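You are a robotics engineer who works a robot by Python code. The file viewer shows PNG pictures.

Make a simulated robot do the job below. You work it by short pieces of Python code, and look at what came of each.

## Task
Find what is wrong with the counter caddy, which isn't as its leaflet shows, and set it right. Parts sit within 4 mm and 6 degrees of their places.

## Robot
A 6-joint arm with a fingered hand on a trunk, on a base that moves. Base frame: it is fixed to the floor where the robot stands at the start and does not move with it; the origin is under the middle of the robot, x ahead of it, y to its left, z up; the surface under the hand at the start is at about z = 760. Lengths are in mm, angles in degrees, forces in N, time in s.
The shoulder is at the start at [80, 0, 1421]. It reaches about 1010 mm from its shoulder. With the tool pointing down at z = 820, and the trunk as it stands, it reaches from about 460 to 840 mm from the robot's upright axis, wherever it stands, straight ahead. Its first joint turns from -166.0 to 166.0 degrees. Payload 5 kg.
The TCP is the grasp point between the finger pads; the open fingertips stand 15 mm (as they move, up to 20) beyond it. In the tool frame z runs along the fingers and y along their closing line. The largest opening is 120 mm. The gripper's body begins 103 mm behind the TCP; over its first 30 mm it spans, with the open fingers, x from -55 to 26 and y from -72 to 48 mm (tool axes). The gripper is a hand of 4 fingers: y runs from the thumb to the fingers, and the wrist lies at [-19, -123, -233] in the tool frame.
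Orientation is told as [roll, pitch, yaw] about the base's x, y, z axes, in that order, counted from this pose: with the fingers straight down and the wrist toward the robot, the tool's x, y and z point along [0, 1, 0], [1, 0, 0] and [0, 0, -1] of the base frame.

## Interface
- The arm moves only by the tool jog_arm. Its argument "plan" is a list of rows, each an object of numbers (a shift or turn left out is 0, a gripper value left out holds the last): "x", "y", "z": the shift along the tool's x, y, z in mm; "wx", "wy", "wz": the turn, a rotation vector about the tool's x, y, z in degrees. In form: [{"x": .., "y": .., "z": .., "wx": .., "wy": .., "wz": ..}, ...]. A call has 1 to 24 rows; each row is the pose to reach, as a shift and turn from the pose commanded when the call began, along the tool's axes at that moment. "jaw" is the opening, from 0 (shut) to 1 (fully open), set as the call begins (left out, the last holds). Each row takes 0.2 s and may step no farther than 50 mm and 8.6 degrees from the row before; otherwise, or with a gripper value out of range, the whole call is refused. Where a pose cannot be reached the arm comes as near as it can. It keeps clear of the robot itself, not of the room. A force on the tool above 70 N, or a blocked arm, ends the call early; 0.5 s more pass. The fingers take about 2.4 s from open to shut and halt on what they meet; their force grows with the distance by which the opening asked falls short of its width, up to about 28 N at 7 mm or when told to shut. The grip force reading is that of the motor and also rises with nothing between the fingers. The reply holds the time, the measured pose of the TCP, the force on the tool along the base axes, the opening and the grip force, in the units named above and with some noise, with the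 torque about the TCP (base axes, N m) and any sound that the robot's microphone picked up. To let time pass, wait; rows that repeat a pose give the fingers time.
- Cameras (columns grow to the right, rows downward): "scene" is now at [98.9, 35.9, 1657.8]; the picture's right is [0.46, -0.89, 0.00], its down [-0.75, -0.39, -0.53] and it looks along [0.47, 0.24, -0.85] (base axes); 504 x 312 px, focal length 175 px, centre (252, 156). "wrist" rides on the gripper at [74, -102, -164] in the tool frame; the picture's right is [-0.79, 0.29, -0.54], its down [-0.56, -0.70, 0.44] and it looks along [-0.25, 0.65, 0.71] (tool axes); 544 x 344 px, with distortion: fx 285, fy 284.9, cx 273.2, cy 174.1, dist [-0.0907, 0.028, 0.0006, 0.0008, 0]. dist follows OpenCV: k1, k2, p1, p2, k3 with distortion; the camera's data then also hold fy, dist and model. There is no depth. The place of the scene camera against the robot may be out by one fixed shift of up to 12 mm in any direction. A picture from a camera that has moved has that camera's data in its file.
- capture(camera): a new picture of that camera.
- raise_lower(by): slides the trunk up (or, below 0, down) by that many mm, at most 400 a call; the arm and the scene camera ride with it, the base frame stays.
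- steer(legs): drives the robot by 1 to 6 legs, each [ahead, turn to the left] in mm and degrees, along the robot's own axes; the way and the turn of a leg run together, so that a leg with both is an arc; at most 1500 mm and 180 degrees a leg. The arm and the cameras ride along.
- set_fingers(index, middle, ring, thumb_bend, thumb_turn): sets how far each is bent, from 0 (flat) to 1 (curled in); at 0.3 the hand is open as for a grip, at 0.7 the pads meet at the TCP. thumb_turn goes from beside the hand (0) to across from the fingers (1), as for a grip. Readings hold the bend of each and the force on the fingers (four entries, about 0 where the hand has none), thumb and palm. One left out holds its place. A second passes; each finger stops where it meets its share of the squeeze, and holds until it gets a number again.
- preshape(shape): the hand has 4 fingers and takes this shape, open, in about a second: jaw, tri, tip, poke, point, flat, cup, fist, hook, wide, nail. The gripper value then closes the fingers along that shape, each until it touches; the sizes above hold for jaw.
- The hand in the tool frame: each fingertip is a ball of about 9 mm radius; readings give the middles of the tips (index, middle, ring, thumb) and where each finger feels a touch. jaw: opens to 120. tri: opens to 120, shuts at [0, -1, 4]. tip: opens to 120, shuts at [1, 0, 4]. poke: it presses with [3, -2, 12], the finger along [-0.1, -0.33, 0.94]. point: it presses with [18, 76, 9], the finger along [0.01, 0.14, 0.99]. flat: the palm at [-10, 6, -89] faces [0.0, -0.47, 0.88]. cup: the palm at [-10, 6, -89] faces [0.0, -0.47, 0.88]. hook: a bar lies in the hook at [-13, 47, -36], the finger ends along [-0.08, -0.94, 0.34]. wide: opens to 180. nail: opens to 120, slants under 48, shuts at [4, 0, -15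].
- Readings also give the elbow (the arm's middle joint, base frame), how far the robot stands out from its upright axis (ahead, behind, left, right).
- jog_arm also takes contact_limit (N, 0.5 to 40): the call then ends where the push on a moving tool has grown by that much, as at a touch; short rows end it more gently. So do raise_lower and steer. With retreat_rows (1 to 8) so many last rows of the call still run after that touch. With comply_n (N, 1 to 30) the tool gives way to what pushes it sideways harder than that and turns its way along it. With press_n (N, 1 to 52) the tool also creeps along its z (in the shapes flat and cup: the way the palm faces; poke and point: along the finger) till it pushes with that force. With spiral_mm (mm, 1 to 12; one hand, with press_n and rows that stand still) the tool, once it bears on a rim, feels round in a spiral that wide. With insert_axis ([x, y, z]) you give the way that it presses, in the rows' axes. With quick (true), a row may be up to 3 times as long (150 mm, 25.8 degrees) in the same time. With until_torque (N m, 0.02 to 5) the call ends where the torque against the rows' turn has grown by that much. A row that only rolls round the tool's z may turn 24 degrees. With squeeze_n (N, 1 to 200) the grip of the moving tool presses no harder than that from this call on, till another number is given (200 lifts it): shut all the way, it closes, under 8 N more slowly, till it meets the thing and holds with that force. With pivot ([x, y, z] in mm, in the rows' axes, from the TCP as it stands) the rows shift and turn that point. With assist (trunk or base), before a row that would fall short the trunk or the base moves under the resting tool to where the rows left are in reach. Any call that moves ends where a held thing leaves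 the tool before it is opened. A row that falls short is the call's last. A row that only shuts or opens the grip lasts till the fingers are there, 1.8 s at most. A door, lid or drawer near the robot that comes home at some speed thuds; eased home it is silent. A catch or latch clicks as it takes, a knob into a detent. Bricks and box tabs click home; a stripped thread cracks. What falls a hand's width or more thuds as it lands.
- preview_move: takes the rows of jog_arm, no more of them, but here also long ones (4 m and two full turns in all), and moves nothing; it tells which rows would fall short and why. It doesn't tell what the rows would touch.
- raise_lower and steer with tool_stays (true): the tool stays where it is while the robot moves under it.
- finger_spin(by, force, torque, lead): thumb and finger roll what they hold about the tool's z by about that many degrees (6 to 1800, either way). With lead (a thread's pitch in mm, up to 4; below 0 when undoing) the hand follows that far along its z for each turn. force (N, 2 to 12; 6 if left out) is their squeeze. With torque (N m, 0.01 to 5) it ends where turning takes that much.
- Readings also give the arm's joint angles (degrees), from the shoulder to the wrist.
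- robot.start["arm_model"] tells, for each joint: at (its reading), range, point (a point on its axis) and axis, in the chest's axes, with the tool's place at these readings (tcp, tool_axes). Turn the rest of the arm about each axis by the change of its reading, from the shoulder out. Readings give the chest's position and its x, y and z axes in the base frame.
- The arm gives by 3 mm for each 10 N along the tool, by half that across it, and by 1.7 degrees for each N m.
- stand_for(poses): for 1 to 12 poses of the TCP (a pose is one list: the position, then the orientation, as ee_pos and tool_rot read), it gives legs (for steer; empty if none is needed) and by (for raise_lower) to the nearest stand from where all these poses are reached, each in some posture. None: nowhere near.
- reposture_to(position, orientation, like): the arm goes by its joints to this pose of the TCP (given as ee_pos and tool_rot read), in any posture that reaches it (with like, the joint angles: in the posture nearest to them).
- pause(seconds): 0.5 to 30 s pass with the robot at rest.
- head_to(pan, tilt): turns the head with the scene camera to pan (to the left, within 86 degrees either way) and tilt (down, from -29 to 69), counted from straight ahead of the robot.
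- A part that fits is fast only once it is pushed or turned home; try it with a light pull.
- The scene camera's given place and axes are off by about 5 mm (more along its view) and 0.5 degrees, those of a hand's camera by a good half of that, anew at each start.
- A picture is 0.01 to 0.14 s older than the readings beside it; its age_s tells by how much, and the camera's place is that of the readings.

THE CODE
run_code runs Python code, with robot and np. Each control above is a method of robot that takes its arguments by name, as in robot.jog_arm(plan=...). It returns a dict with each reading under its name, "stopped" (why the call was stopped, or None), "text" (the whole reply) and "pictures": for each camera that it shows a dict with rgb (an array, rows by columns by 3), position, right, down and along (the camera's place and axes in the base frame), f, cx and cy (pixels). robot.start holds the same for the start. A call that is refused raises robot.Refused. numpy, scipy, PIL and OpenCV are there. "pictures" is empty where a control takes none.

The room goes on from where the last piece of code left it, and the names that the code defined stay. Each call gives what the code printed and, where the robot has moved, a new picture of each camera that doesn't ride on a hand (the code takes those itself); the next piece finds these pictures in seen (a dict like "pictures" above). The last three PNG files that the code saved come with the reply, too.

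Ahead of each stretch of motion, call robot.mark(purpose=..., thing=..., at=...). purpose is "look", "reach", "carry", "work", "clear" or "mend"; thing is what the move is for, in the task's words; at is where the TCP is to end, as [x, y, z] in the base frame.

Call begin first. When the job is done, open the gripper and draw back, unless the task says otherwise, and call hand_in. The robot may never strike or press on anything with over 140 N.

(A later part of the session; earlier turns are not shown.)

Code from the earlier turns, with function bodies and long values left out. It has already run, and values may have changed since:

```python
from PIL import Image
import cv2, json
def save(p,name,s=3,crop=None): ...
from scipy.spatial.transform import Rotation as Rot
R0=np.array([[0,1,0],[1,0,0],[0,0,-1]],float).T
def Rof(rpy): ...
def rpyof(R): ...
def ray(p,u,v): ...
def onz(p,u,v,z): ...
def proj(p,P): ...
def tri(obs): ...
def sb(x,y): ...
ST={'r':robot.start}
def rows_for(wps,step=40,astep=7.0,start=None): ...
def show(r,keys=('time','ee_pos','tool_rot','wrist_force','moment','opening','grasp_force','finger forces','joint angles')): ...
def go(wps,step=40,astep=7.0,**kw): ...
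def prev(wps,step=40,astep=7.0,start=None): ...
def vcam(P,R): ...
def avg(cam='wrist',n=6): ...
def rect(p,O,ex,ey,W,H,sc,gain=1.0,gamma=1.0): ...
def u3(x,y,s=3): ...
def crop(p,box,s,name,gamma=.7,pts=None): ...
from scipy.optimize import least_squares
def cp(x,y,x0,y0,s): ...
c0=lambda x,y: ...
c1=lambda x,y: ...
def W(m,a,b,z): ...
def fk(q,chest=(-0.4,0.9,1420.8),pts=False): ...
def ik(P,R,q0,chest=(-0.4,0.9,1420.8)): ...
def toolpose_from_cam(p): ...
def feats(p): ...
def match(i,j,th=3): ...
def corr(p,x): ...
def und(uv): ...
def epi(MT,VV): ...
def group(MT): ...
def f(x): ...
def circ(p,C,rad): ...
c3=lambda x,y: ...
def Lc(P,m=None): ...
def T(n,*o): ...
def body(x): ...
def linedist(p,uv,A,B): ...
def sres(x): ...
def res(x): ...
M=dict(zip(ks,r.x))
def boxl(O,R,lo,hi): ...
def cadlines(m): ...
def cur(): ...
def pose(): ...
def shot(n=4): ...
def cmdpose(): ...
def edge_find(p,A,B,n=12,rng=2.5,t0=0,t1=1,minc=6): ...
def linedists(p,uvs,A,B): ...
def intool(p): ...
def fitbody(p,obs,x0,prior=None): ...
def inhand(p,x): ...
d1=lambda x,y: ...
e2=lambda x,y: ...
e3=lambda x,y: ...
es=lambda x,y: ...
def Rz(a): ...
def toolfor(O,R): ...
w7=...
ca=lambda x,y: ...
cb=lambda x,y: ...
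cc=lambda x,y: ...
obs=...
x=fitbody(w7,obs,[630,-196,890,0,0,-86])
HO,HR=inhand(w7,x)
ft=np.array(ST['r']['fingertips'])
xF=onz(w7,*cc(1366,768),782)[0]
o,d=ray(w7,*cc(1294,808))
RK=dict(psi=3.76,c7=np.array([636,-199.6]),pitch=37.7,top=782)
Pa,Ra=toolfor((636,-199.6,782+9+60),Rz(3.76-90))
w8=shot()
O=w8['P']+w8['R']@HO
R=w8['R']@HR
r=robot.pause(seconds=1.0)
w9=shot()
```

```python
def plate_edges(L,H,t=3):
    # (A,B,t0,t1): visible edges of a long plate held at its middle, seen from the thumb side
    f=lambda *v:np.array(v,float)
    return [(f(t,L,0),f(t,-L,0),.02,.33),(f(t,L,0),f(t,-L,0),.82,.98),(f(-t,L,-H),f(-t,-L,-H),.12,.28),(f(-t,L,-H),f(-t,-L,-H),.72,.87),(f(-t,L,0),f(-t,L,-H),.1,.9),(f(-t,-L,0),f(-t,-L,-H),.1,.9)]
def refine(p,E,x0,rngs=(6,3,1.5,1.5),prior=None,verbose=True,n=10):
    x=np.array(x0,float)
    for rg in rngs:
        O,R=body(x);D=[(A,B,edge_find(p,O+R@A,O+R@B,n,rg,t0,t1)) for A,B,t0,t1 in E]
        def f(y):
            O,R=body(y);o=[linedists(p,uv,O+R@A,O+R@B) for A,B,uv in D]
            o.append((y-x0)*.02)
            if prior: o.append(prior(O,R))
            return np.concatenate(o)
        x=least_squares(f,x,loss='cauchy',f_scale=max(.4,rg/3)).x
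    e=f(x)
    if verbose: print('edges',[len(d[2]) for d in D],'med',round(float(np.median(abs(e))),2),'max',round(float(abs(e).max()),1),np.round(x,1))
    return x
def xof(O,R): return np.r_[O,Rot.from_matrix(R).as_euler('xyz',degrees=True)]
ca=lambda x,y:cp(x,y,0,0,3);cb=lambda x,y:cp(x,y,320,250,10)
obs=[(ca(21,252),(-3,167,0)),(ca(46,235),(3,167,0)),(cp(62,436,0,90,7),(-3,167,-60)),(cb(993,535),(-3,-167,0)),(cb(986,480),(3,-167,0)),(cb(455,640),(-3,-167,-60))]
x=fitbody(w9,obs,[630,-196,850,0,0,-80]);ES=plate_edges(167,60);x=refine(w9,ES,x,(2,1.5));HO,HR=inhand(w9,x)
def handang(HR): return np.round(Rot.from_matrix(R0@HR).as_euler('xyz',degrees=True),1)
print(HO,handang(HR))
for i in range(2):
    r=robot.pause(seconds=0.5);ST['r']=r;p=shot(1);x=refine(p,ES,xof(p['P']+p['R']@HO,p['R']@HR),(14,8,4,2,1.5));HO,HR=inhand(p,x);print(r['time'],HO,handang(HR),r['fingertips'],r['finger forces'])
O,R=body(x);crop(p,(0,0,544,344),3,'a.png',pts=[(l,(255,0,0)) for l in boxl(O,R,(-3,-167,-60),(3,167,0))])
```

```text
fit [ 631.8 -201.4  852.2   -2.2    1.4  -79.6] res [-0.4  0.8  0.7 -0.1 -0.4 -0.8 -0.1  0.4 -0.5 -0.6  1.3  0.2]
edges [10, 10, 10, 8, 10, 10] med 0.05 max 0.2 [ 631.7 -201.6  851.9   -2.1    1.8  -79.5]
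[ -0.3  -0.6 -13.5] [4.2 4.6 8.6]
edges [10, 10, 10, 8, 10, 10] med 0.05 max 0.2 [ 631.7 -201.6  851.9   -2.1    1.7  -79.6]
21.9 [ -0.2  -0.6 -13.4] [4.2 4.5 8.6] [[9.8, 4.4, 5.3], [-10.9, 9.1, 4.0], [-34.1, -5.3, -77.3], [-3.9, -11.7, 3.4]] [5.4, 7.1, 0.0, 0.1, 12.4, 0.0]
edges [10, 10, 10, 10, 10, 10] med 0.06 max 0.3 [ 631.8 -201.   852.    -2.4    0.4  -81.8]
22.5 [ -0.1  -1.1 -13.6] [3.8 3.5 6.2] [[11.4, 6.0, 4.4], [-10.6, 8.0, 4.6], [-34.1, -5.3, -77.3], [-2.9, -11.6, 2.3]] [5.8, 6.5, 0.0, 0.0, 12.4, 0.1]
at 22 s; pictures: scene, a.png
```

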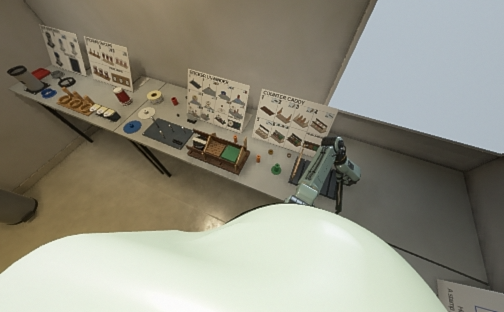

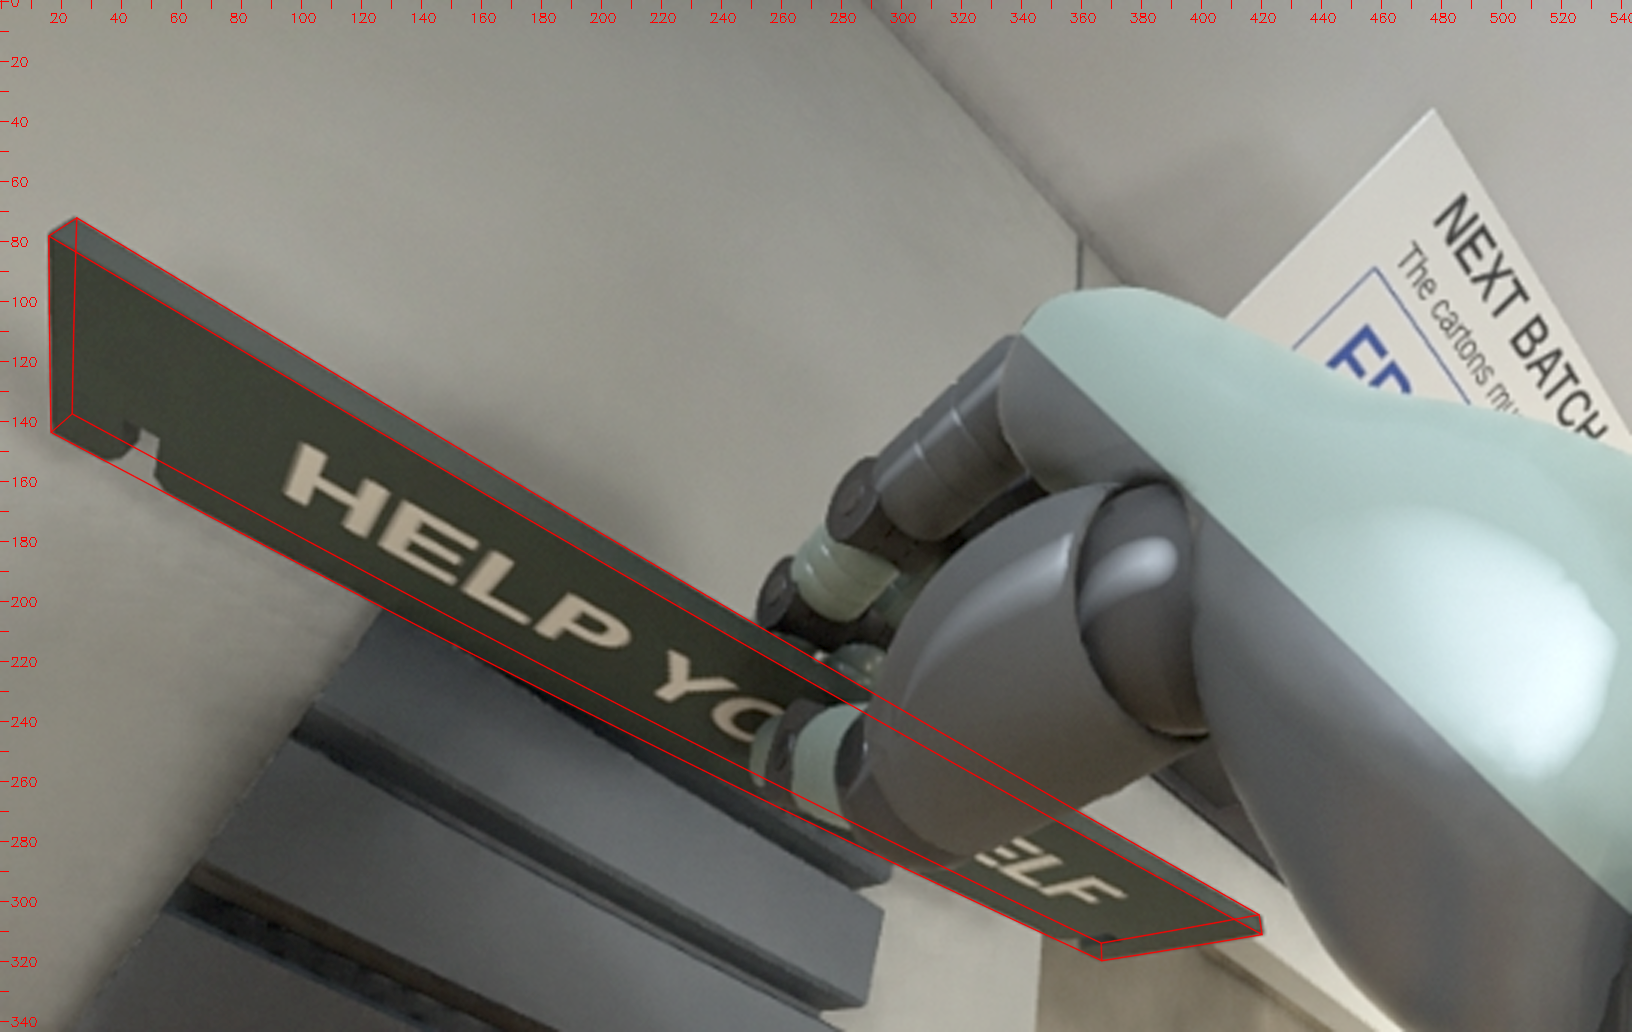

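```python
def track(E,rngs=(14,8,4,2,1.5),n=1):
    global HO,HR
    p=shot(n);x=refine(p,E,xof(p['P']+p['R']@HO,p['R']@HR),rngs);HO,HR=inhand(p,x);r=ST['r']
    print(r['time'],'in hand',HO,handang(HR),r['fingertips'],r['finger forces']);p['x']=x;return p
for i in range(2):
    ST['r']=robot.pause(seconds=1.0);p=track(ES)
```

```text
edges [10, 10, 10, 10, 10, 10] med 0.07 max 0.8 [ 633.1 -200.7  851.7   -3.4   -0.4  -85.5]
23.5 in hand [  1.3  -1.5 -13.4] [2.6 3.1 2.4] [[11.4, 6.0, 4.4], [-10.6, 8.0, 4.6], [-34.1, -5.3, -77.3], [-2.3, -12.7, 2.9]] [6.4, 6.0, 0.1, 0.0, 12.5, 0.0]
edges [10, 10, 9, 10, 10, 10] med 0.07 max 1.0 [ 633.1 -200.6  851.8   -3.4   -0.5  -85.6]
24.5 in hand [  1.3  -1.6 -13.5] [2.6 3.  2.4] [[11.4, 6.0, 4.4], [-10.6, 8.0, 4.6], [-34.1, -5.3, -77.3], [-0.5, -13.0, 2.8]] [6.3, 6.2, 0.1, 0.0, 12.5, 0.0]
at 24 s; pictures: scene
```

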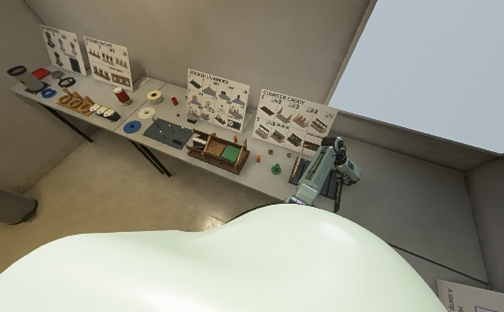

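```python
w10=shot()
def rackpt(k,along,off,z=782):
    R=Rz(RK['psi']);return np.r_[RK['c7'],0]+R@[along,(7-k)*RK['pitch']+off,0]+[0,0,z]
def racklines():
    L=[]
    for k in range(1,8):
        for off in(-5.4,5.4): L.append(np.linspace(rackpt(k,-84.5,off),rackpt(k,84.5,off),20))
    for al in(-84.5,84.5): L.append(np.linspace(rackpt(1,al,14),rackpt(7,al,-14),20))
    return L
crop(w10,(20,190,310,344),5,'a.png',gamma=.55,pts=[(l,(255,0,0)) for l in racklines()])
crop(w10,(20,190,310,344),5,'b.png',gamma=.55)
```

```text
at 24 s; pictures: a.png, b.png
```

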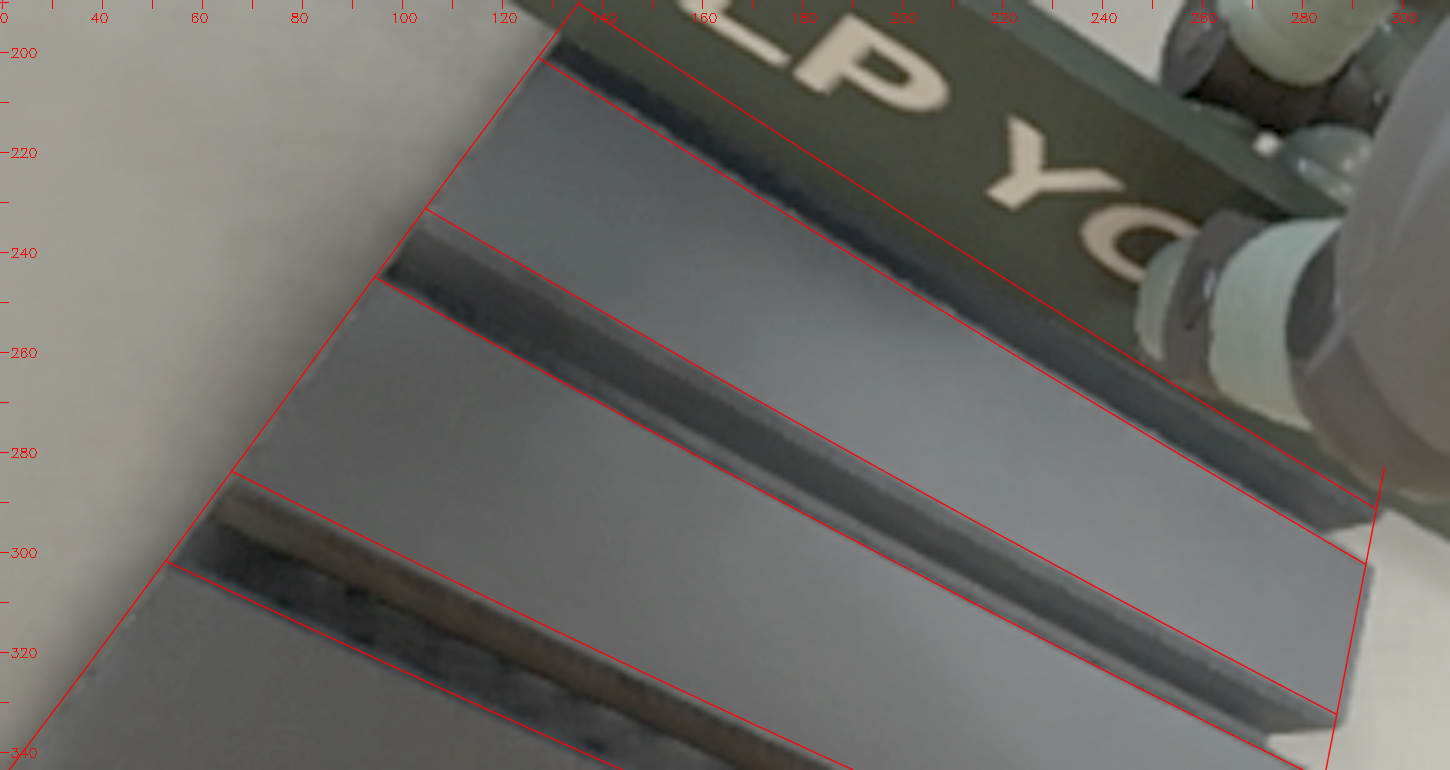

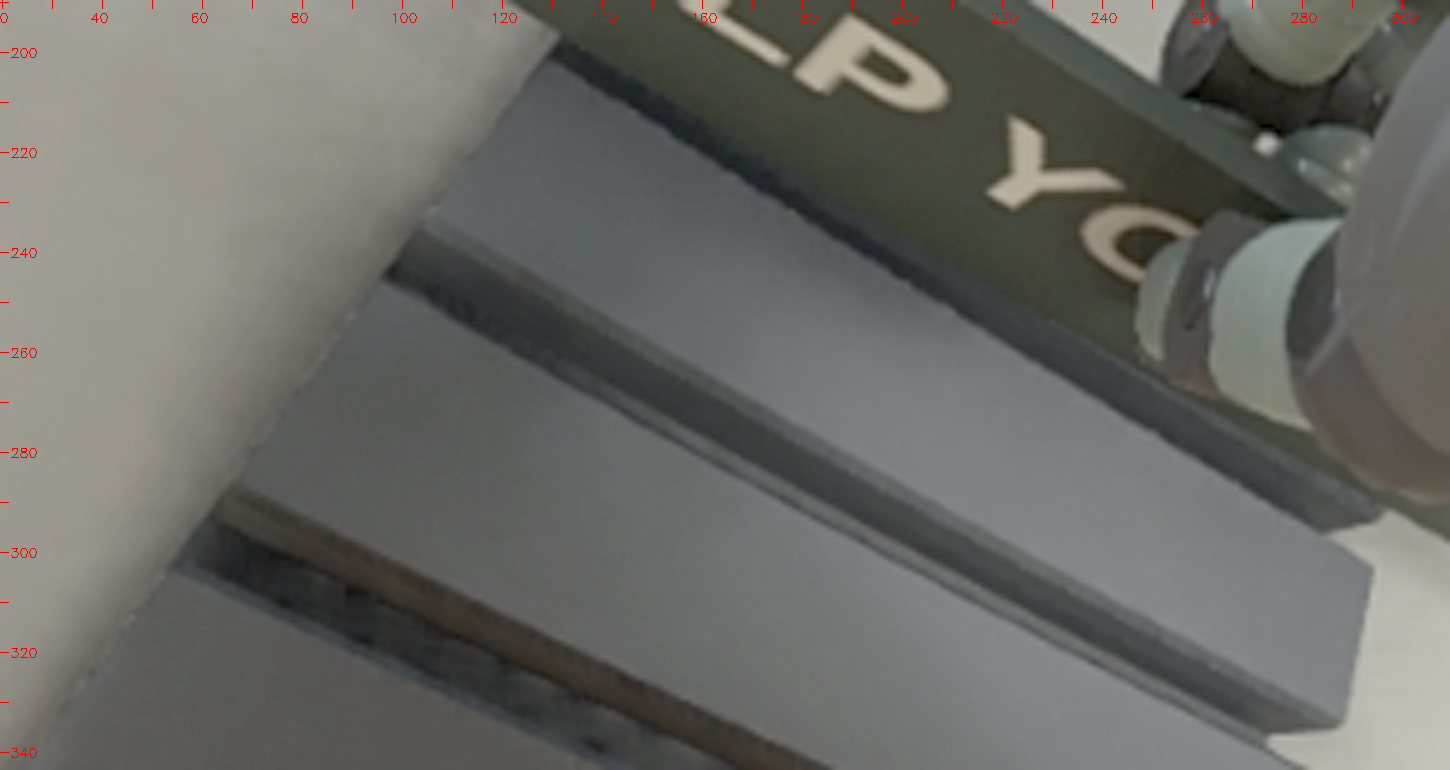

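```python
Pa,Ra=toolfor((635,-199.0,782+4+60),Rz(3.76-90)); print(Pa,rpyof(Ra))
go([(Pa,Ra,3),(Pa+[0,0,-28],None,4)],astep=1.8,contact_limit=4)
pose();p=track(ES);O,R=body(p['x'])
crop(p,(0,0,544,344),3,'a.png',pts=[(l,(255,0,0)) for l in boxl(O,R,(-3,-167,-60),(3,167,0))])
```

```text
[ 633.2 -201.3  832.7] [ -2.5  -3.1 -88.5]
stopped: stopped in row 10: the force on the tool changed by as much as was asked; the commanded pose now lies on the row's line, as far along as the tool got | time=27.0 ee_pos=[631.4, -202.0, 810.4] tool_rot=[-2.9, -3.1, -88.3] wrist_force=[-0.7, -0.9, -0.1] moment=[-0.05, -0.04, 0.03] opening=0.5 grasp_force=12.5 finger forces=[6.4, 6.2, 0.0, 0.0, 12.7, 0.0] joint angles=[7.1, 24.4, 0.0, 67.3, -40.0, -87.9, 80.4]
pose [ 631.1 -202.1  810.9] [-2.89, -3.04, -88.24]
edges [3, 9, 3, 5, 9, 4] med 0.25 max 1.8 [ 608.4 -187.5  851.5    4.6   -7.1  -80.8]
27.0 in hand [-24.3 -13.1 -40.2] [ 7.8 -4.4  7.2] [[11.4, 6.0, 4.4], [-11.2, 7.3, 4.0], [-34.1, -5.3, -77.3], [-0.5, -13.0, 2.8]] [6.4, 6.2, 0.0, 0.0, 12.7, 0.0]
at 27 s; pictures: scene, a.png
```

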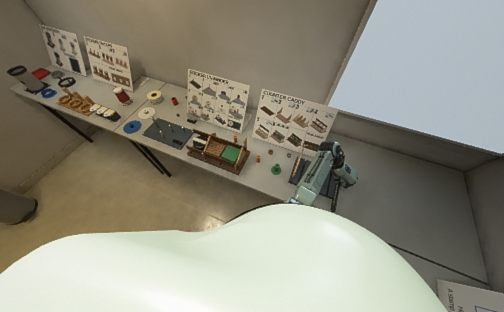

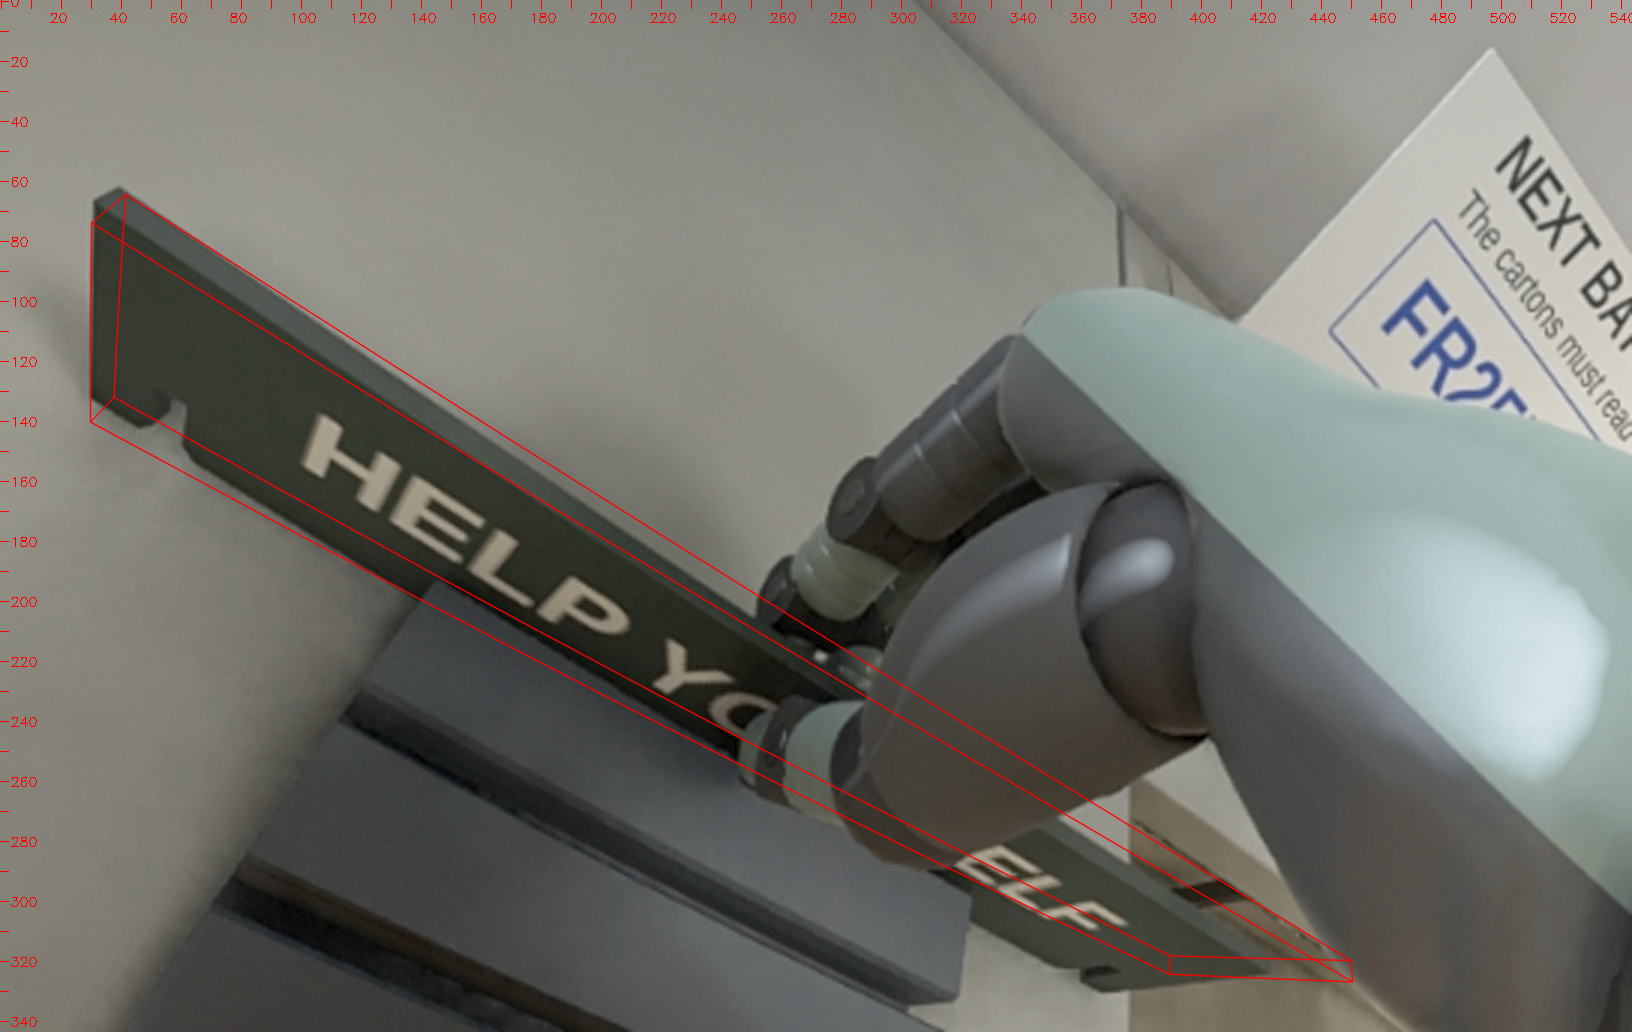

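```python
LOG={'sign_rack':(p['P'].copy(),p['R'].copy())}
robot.mark(purpose='clear',thing='sign',at=[628,-200,870])
Pm,Rm=cur()
rows=rows_for([(Pm,None),(Pm,None),(Pm+[0,0,8],None),(Pm+[0,0,30],None),(Pm+[-3,4,65],None)])
r=robot.jog_arm(plan=rows,jaw=0.28);ST['r']=r;show(r)
w11=shot()
G_=W(M,34.6,0,880.5-11);print(G_)
robot.mark(purpose='reach',thing='back rail',at=G_.round().tolist())
wps=[((605,-130,945),(-2,-3,-80)),((570,100,965),(0,-3,-48)),((552,380,955),(0,-3,-6)),(G_+[0,-12,55],(0,-2.5,3.6)),(G_+[0,0,24],None,35),(G_,None,13)]
print(len(rows_for(wps,46,7.5)))
go(wps,46,7.5);pose();w12=shot()
crop(w11,(0,0,544,344),2,'b.png');crop(w12,(0,0,544,344),3,'a.png',pts=[(l,(255,0,0)) for l in cadlines(M)])
```

```text
stopped: None | time=29.8 ee_pos=[629.6, -199.1, 876.0] tool_rot=[-2.9, -3.1, -88.3] wrist_force=[-0.1, 0.9, 0.8] moment=[0.0, 0.02, 0.06] opening=31.8 grasp_force=0.0 finger forces=[0.0, 0.0, 0.1, 0.0, 0.0, 0.0] joint angles=[6.7, 24.0, 0.0, 78.9, -40.4, -96.7, 73.5]
[551.3 478.2 869.5]
21
stopped: None | time=34.5 ee_pos=[551.4, 478.8, 870.9] tool_rot=[0.2, -2.3, 3.3] wrist_force=[0.9, -0.4, 0.4] moment=[0.04, 0.03, -0.01] opening=31.8 grasp_force=0.1 finger forces=[0.1, 0.1, 0.0, 0.1, 0.0, 0.0] joint angles=[-53.0, 27.7, 0.0, 72.3, -30.0, -74.4, 51.3]
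pose [549.5 479.4 871.6] [0.16, -2.22, 3.22]
at 34 s; pictures: scene, b.png, a.png
```

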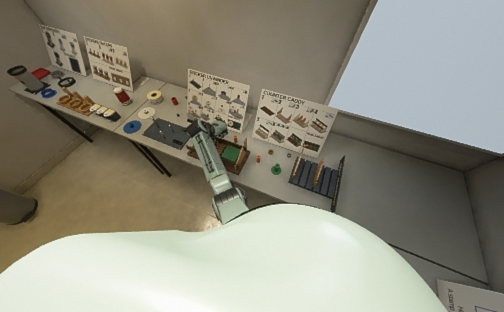

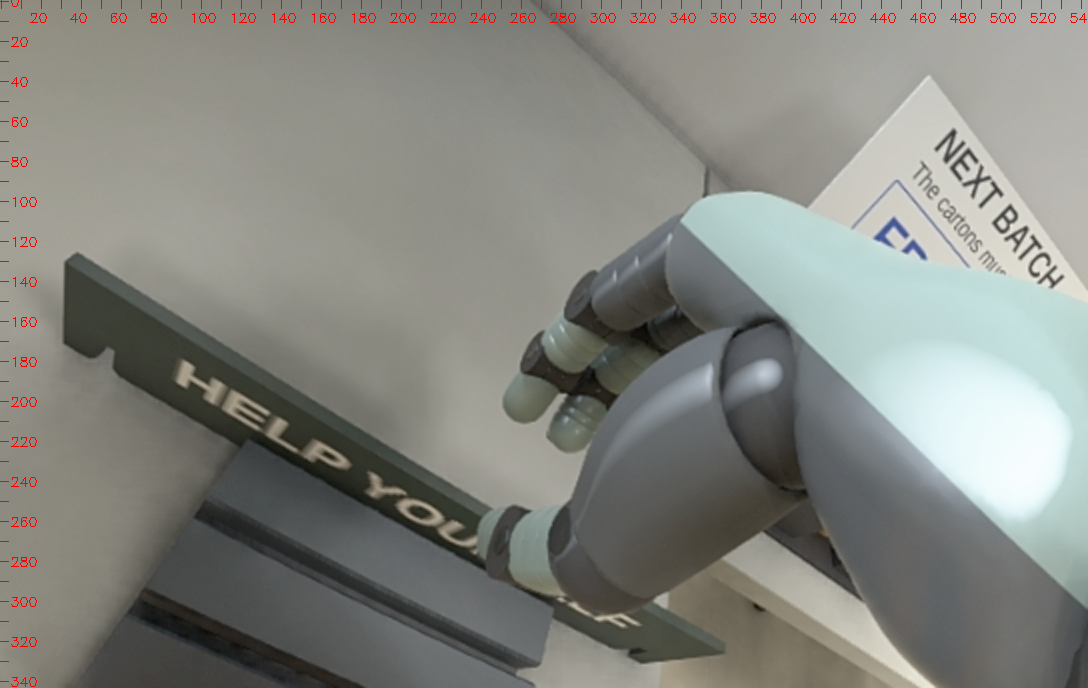

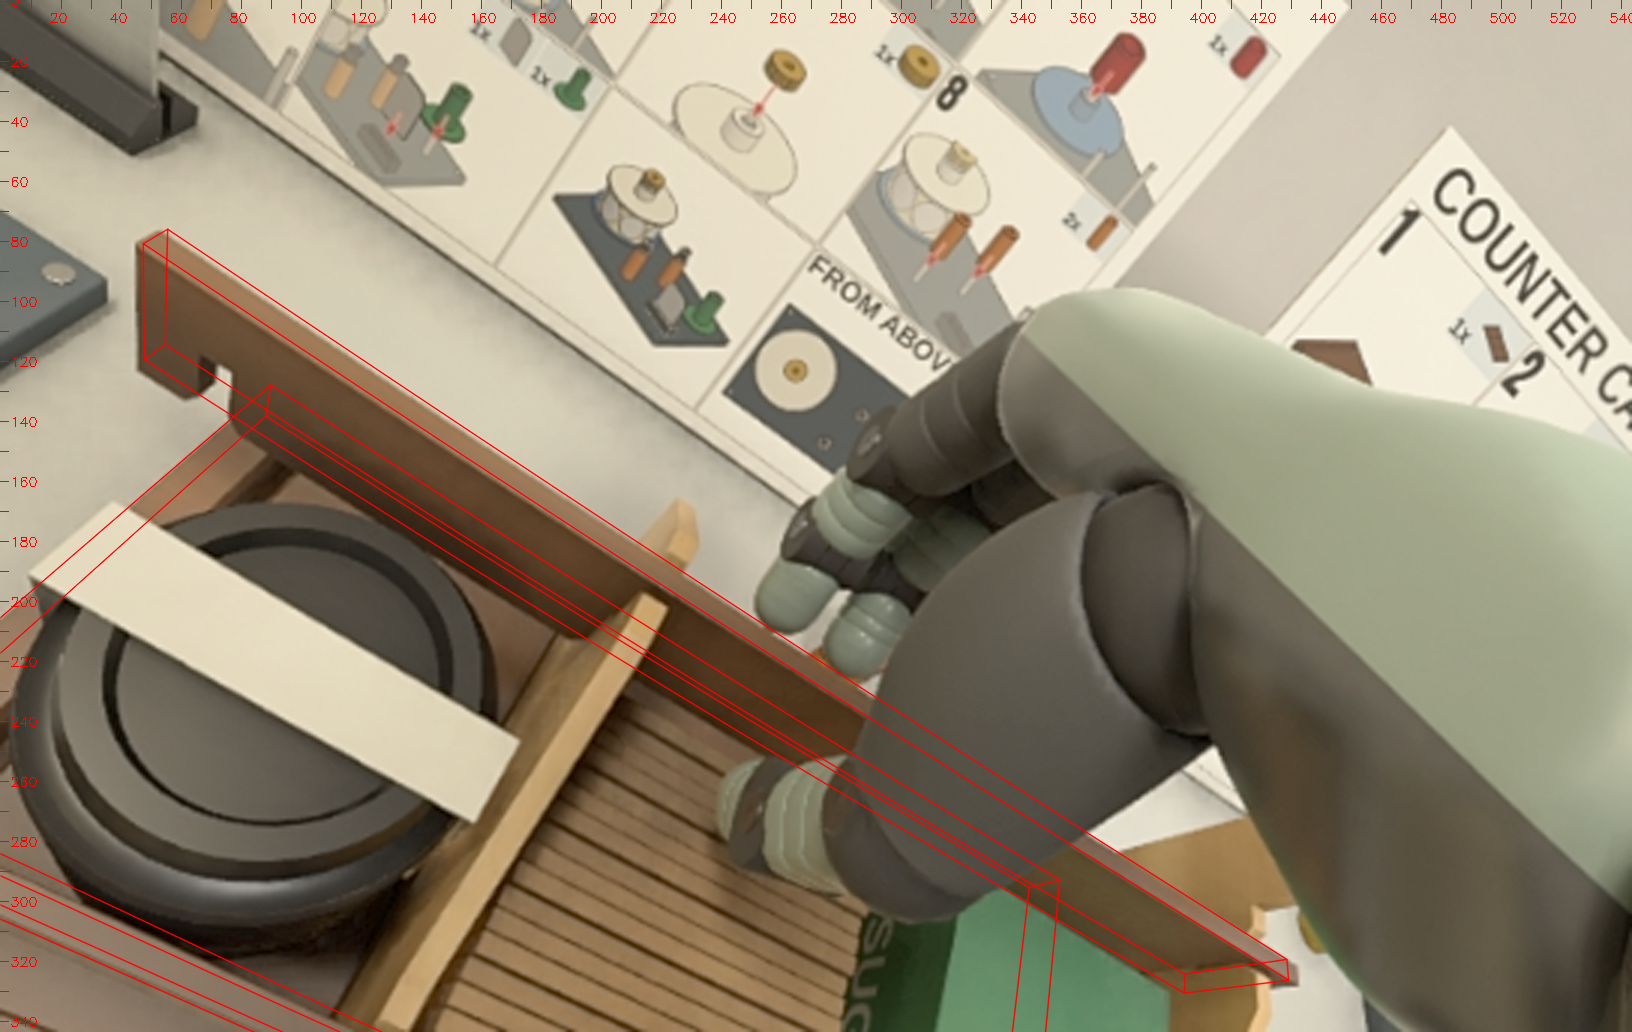

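```python
Pm,Rm=cur()
r=robot.jog_arm(plan=rows_for([(Pm+[0.5,0,-1.5],None)])*4,jaw=0.0,squeeze_n=12);ST['r']=r;show(r);print(r['fingertips'])
robot.mark(purpose='carry',thing='back rail, to the rack',at=[525,-131,792])
Pm,Rm=cur()
r=go([(Pm,None),(Pm+[0,0,30],None,8),(Pm+[-4,0,50],None,10)],contact_limit=8);print(r['fingertips'])
pose();w13=shot()
HO=np.array([0,0,-11.]);HR=R0.T@Rot.from_euler('y',2.3,degrees=True).as_matrix()
O=w13['P']+w13['R']@HO;R=w13['R']@HR
crop(w13,(0,0,544,344),3,'a.png',pts=[(l,(255,0,0)) for l in boxl(O,R,(-3,-167,-40),(3,167,0))])
```

```text
stopped: None | time=35.7 ee_pos=[551.9, 478.5, 870.6] tool_rot=[0.2, -2.4, 3.3] wrist_force=[0.8, 0.5, 0.0] moment=[0.01, 0.01, -0.01] opening=0.0 grasp_force=8.6 finger forces=[1.4, 1.1, 0.0, 0.0, 2.1, 0.0] joint angles=[-52.8, 27.9, 0.0, 71.8, -30.1, -74.0, 51.4]
[[12.1, 6.8, 5.8], [-10.5, 8.5, 6.5], [-32.7, -7.6, -66.2], [-0.7, -14.1, 3.8]]
stopped: None | time=38.4 ee_pos=[549.3, 479.7, 918.9] tool_rot=[0.2, -2.4, 3.3] wrist_force=[0.5, -0.4, 0.1] moment=[0.0, -0.02, 0.01] opening=1.5 grasp_force=11.7 finger forces=[6.1, 4.6, 0.0, 0.0, 10.9, 0.1] joint angles=[-53.2, 28.5, 0.0, 78.8, -29.4, -80.7, 47.9]
[[11.4, 5.9, 4.9], [-10.9, 7.4, 4.0], [-33.2, -4.9, -77.9], [0.1, -14.3, 2.7]]
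pose [550.1 479.3 919.3] [0.23, -2.33, 3.27]
at 38 s; pictures: scene, a.png
```

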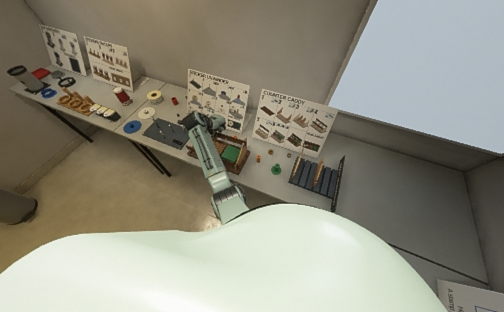

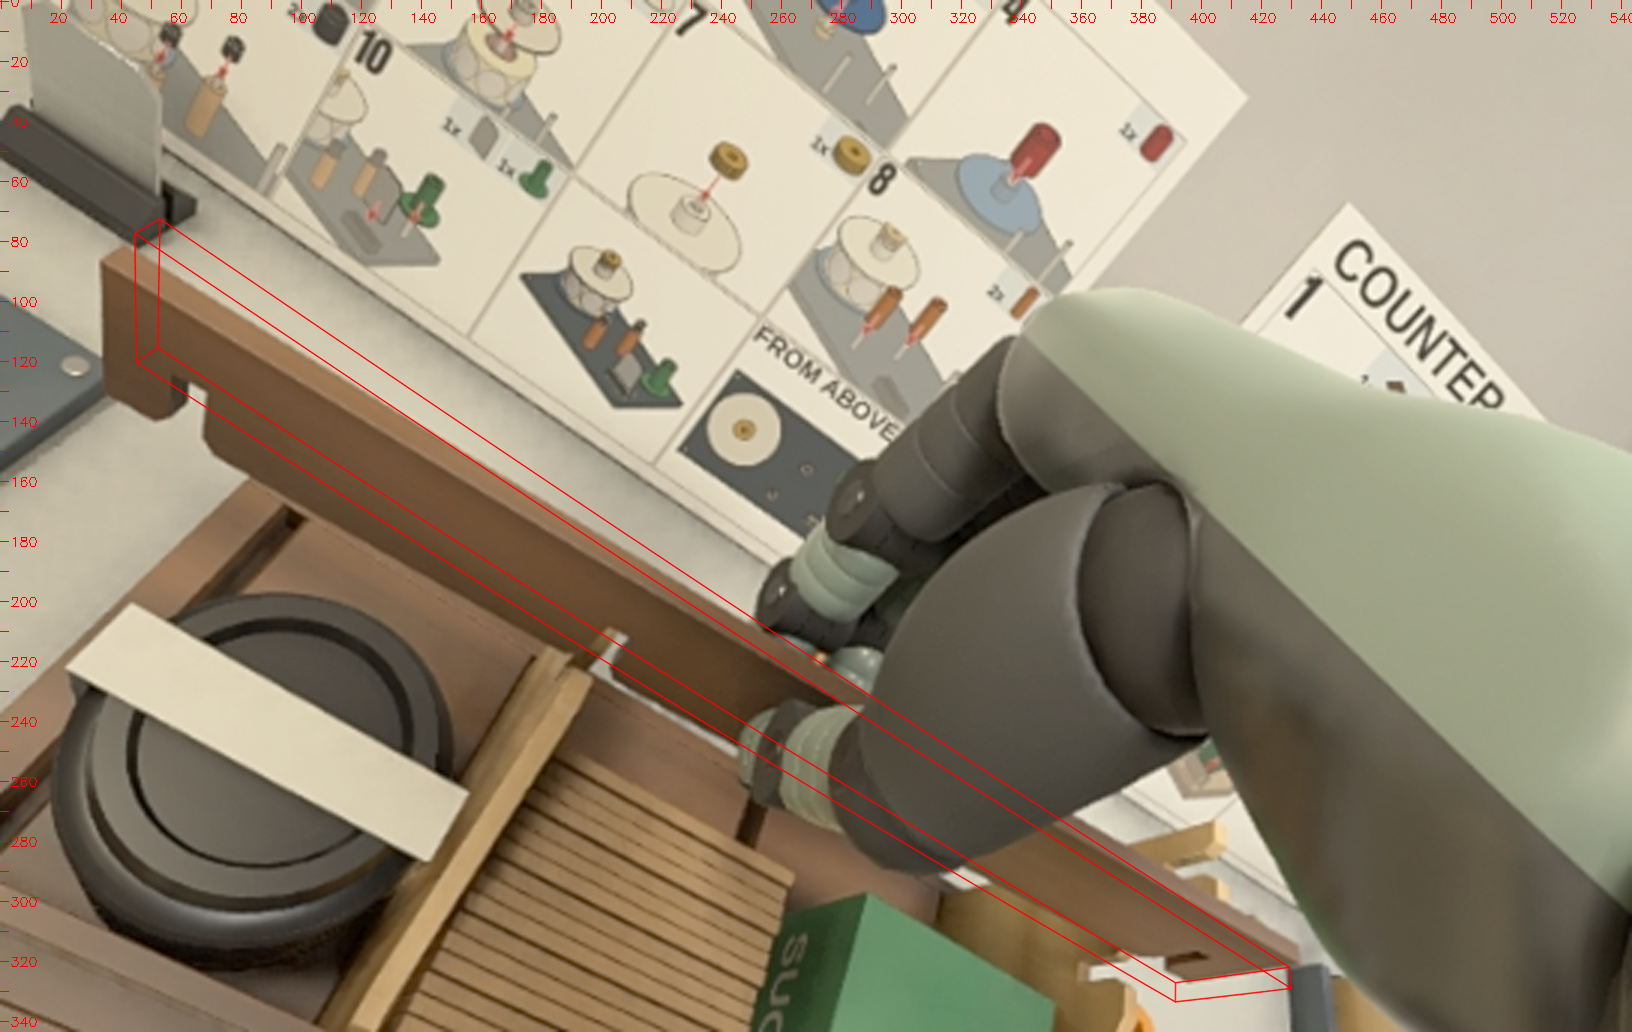

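```python
ca=lambda x,y:cp(x,y,0,0,3)
def tipprior(p,w=1.0):
    ft=np.array(p['r']['fingertips']);mid=p['P']+p['R']@((ft[0]+ft[1])/4+ft[3]/2)
    return lambda O,R:np.array([w*(R[:,0]@(mid-O))])
obs=[(ca(101,261),(-3,167,0)),(ca(126,245),(3,167,0)),(ca(105,393),(-3,167,-40)),(ca(1298,966),(-3,-167,0)),(ca(1298,947),(3,-167,0)),(ca(1193,981),(-3,-167,-40))]
x=fitbody(w13,obs,xof(O,R));
def rail_edges(L=167,H=40):
    f=lambda *v:np.array(v,float);t=3
    return [(f(t,L,0),f(t,-L,0),.02,.36),(f(t,L,0),f(t,-L,0),.78,.98),(f(-t,L,-H),f(-t,-L,-H),.1,.3),(f(-t,L,-H),f(-t,-L,-H),.78,.88),(f(-t,L,0),f(-t,L,-H),.1,.9),(f(-t,-L,0),f(-t,-L,-H),.1,.9)]
ER=rail_edges();x=refine(w13,ER,x,(2,1.5));HO,HR=inhand(w13,x);print(HO,handang(HR),tipprior(w13)(*body(x)))
O,R=body(x)
def face(p,O,R,b0,b1,z1,z0,sc=4,a=-3,name='a.png',gamma=.6,tick=10):
    im=rect(p,O+R@[a,b0,z1],R@[0,np.sign(b1-b0),0],R@[0,0,-1],abs(b1-b0),z1-z0,sc,gamma=gamma).copy()
    for b in range(int(np.ceil(min(b0,b1)/tick))*tick,int(max(b0,b1))+1,tick):
        xx=int(abs(b-b0)*sc);cv2.line(im,(xx,0),(xx,im.shape[0]),(255,0,0),1) if b%50==0 else cv2.line(im,(xx,0),(xx,12),(255,0,0),1)
        if b%20==0: cv2.putText(im,str(b),(xx-12,26),0,.45,(255,0,0),1)
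    for z in range(int(np.ceil(z0/tick))*tick,int(z1)+1,tick):
        yy=int((z1-z)*sc);cv2.line(im,(0,yy),(12,yy),(255,0,0),1);cv2.putText(im,str(z),(14,yy+4),0,.45,(255,0,0),1)
    Image.fromarray(im).save(name)
face(w13,O,R,175,20,10,-50,10,name='a.png');face(w13,O,R,-30,-175,10,-50,10,name='b.png')
```

```text
fit [547.2 474.7 933.6   1.    0.    6.8] res [-0.2  0.2  0.1 -0.3  0.2  0.2  0.9  0.2  0.1 -0.4 -2.5  0.2]
edges [10, 9, 10, 8, 10, 10] med 0.08 max 0.7 [547.9 476.6 932.7   0.4   0.7   6.5]
[ -2.6  -1.8 -13.5] [0.3 3.1 3.2] [-0.9]
at 38 s; pictures: a.png, b.png
```

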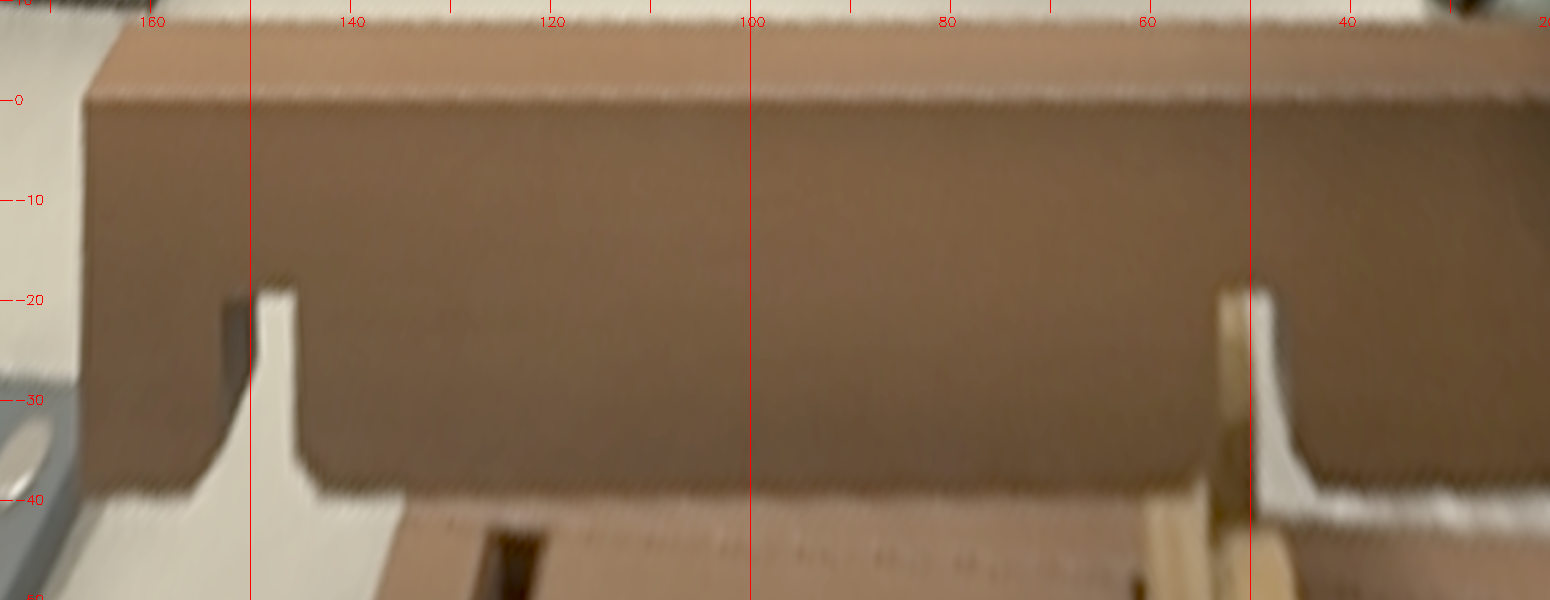

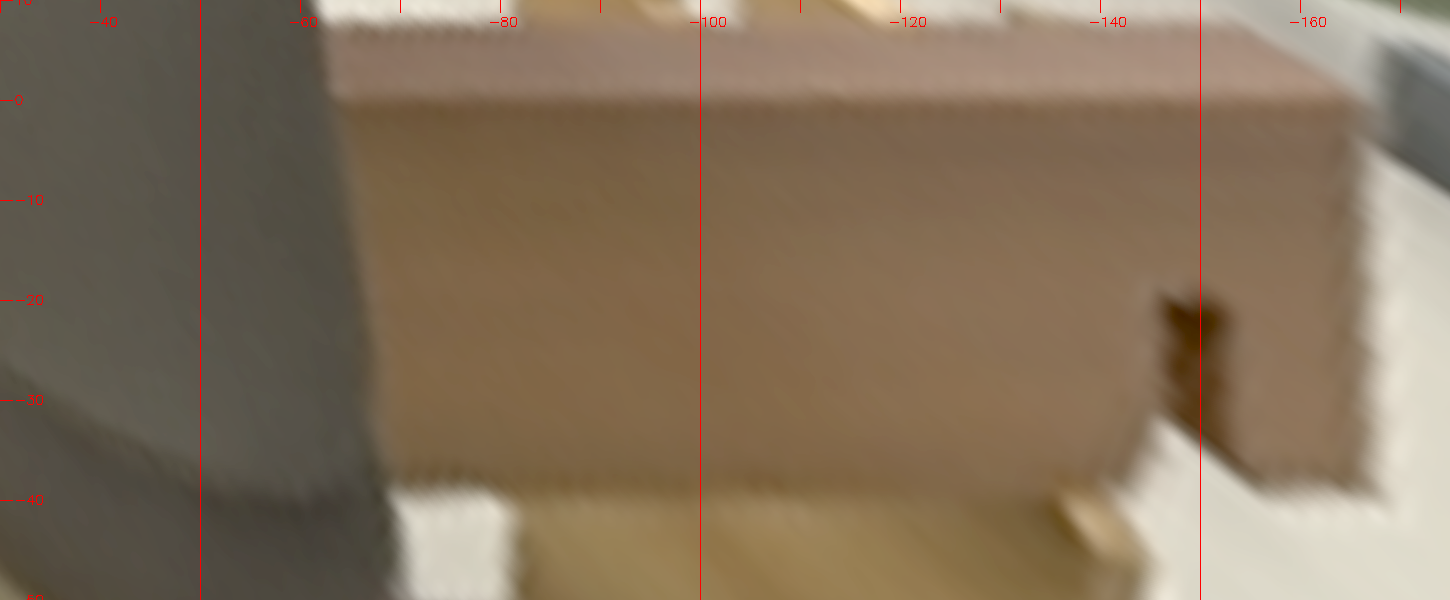

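```python
ER=rail_edges(168,39.6);x=refine(w13,ER,x,(2,1.5));HO,HR=inhand(w13,x);print(HO,handang(HR))
Pa,Ra=toolfor(rackpt(5,-111,0.5,782+10+40),Rz(3.76-90));print(Pa,rpyof(Ra))
Pm,Rm=cur()
wps=[(Pm+[-8,0,48],None,30),((535,330,975),(0,-2,-15)),((525,90,978),(0,-2,-55)),((522,-70,965),(0,-3,-83)),(Pa+[0,2,85],Ra),(Pa+[0,0,25],Ra,32),(Pa,Ra,13)]
print(len(rows_for(wps,46,7.5)))
pr=prev(wps,46,7.5)
if 'every row is in reach' in pr:
    go(wps,46,7.5);pose();w14=track(ER,(5,3,1.5,1.5),4);O,R=body(w14['x'])
    crop(w14,(0,0,544,344),3,'a.png',pts=[(l,(255,0,0)) for l in boxl(O,R,(-3,-168,-39.6),(3,168,0))]+[(l,(0,255,255)) for l in racklines()])
```

```text
edges [10, 10, 10, 8, 10, 10] med 0.04 max 1.1 [548.7 476.3 931.6   0.4   1.4   6.5]
[ -2.9  -1.  -12.4] [0.3 3.7 3.2]
[ 523.2 -132.9  819.7] [ -0.1  -3.7 -89.4]
22
would fall short: row 14, 15, 16 (row 14: joint 5 at its end (1 is at the shoulder); short by 27.0 mm and 6.0 degrees; another posture of the arm reaches the last pose; with assist the robot looks for a place from which the rows are in reach)
fingertips at the last pose, as now bent (base frame): [[533.0, -140.0, 815.0], [511.0, -141.0, 816.0], [489.0, -124.0, 897.0], [522.0, -120.0, 816.0]]
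at 38 s; pictures: scene
```

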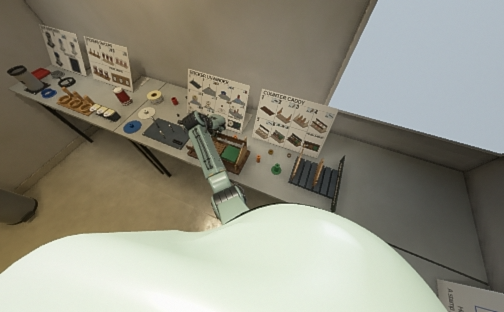

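```python
def Rb(pitch,yaw,roll=0): return Rot.from_euler('y',pitch,degrees=True).as_matrix()@Rof([roll,0,yaw])
wps=[(Pm+[-8,0,48],None,30),((545,330,975),Rb(-4,-15)),((550,90,972),Rb(-11,-55)),((540,-70,955),Rb(-12,-83)),(Pa+[4,2,80],Rb(-7,-89.4)),(Pa+[0,0,25],Ra,32),(Pa,Ra,13)]
print(len(rows_for(wps,46,7.5)))
pr=prev(wps,46,7.5)
if 'every row is in reach' in pr:
    go(wps,46,7.5);pose();w14=track(ER,(5,3,1.5,1.5),4);O,R=body(w14['x'])
    crop(w14,(0,0,544,344),3,'a.png',pts=[(l,(255,0,0)) for l in boxl(O,R,(-3,-168,-39.6),(3,168,0))]+[(l,(0,255,255)) for l in racklines()])
```

```text
22
every row is in reach
fingertips at the last pose, as now bent (base frame): [[533.0, -140.0, 815.0], [511.0, -141.0, 816.0], [489.0, -124.0, 897.0], [522.0, -120.0, 816.0]]
stopped: None | time=43.1 ee_pos=[521.4, -133.0, 819.6] tool_rot=[0.0, -3.7, -89.4] wrist_force=[-1.2, 0.9, 0.5] moment=[-0.01, 0.01, -0.02] opening=1.8 grasp_force=12.1 finger forces=[6.0, 4.1, 0.0, 0.0, 10.2, 0.0] joint angles=[-0.6, 5.7, 0.0, 94.8, -41.2, -98.1, 83.0]
pose [ 521.7 -132.4  819.4] [-0.11, -3.73, -89.31]
edges [6, 10, 2, 10, 1, 5] med 0.18 max 1.2 [ 502.3 -137.4  821.7    5.5   -2.3  -82. ]
43.1 in hand [-19.5   4.9  -2. ] [6.1 1.4 7.4] [[11.4, 5.9, 4.9], [-11.1, 7.9, 4.4], [-33.2, -4.9, -77.9], [-0.8, -12.7, 3.1]] [6.0, 4.1, 0.0, 0.0, 10.2, 0.0]
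at 43 s; pictures: scene, a.png
```

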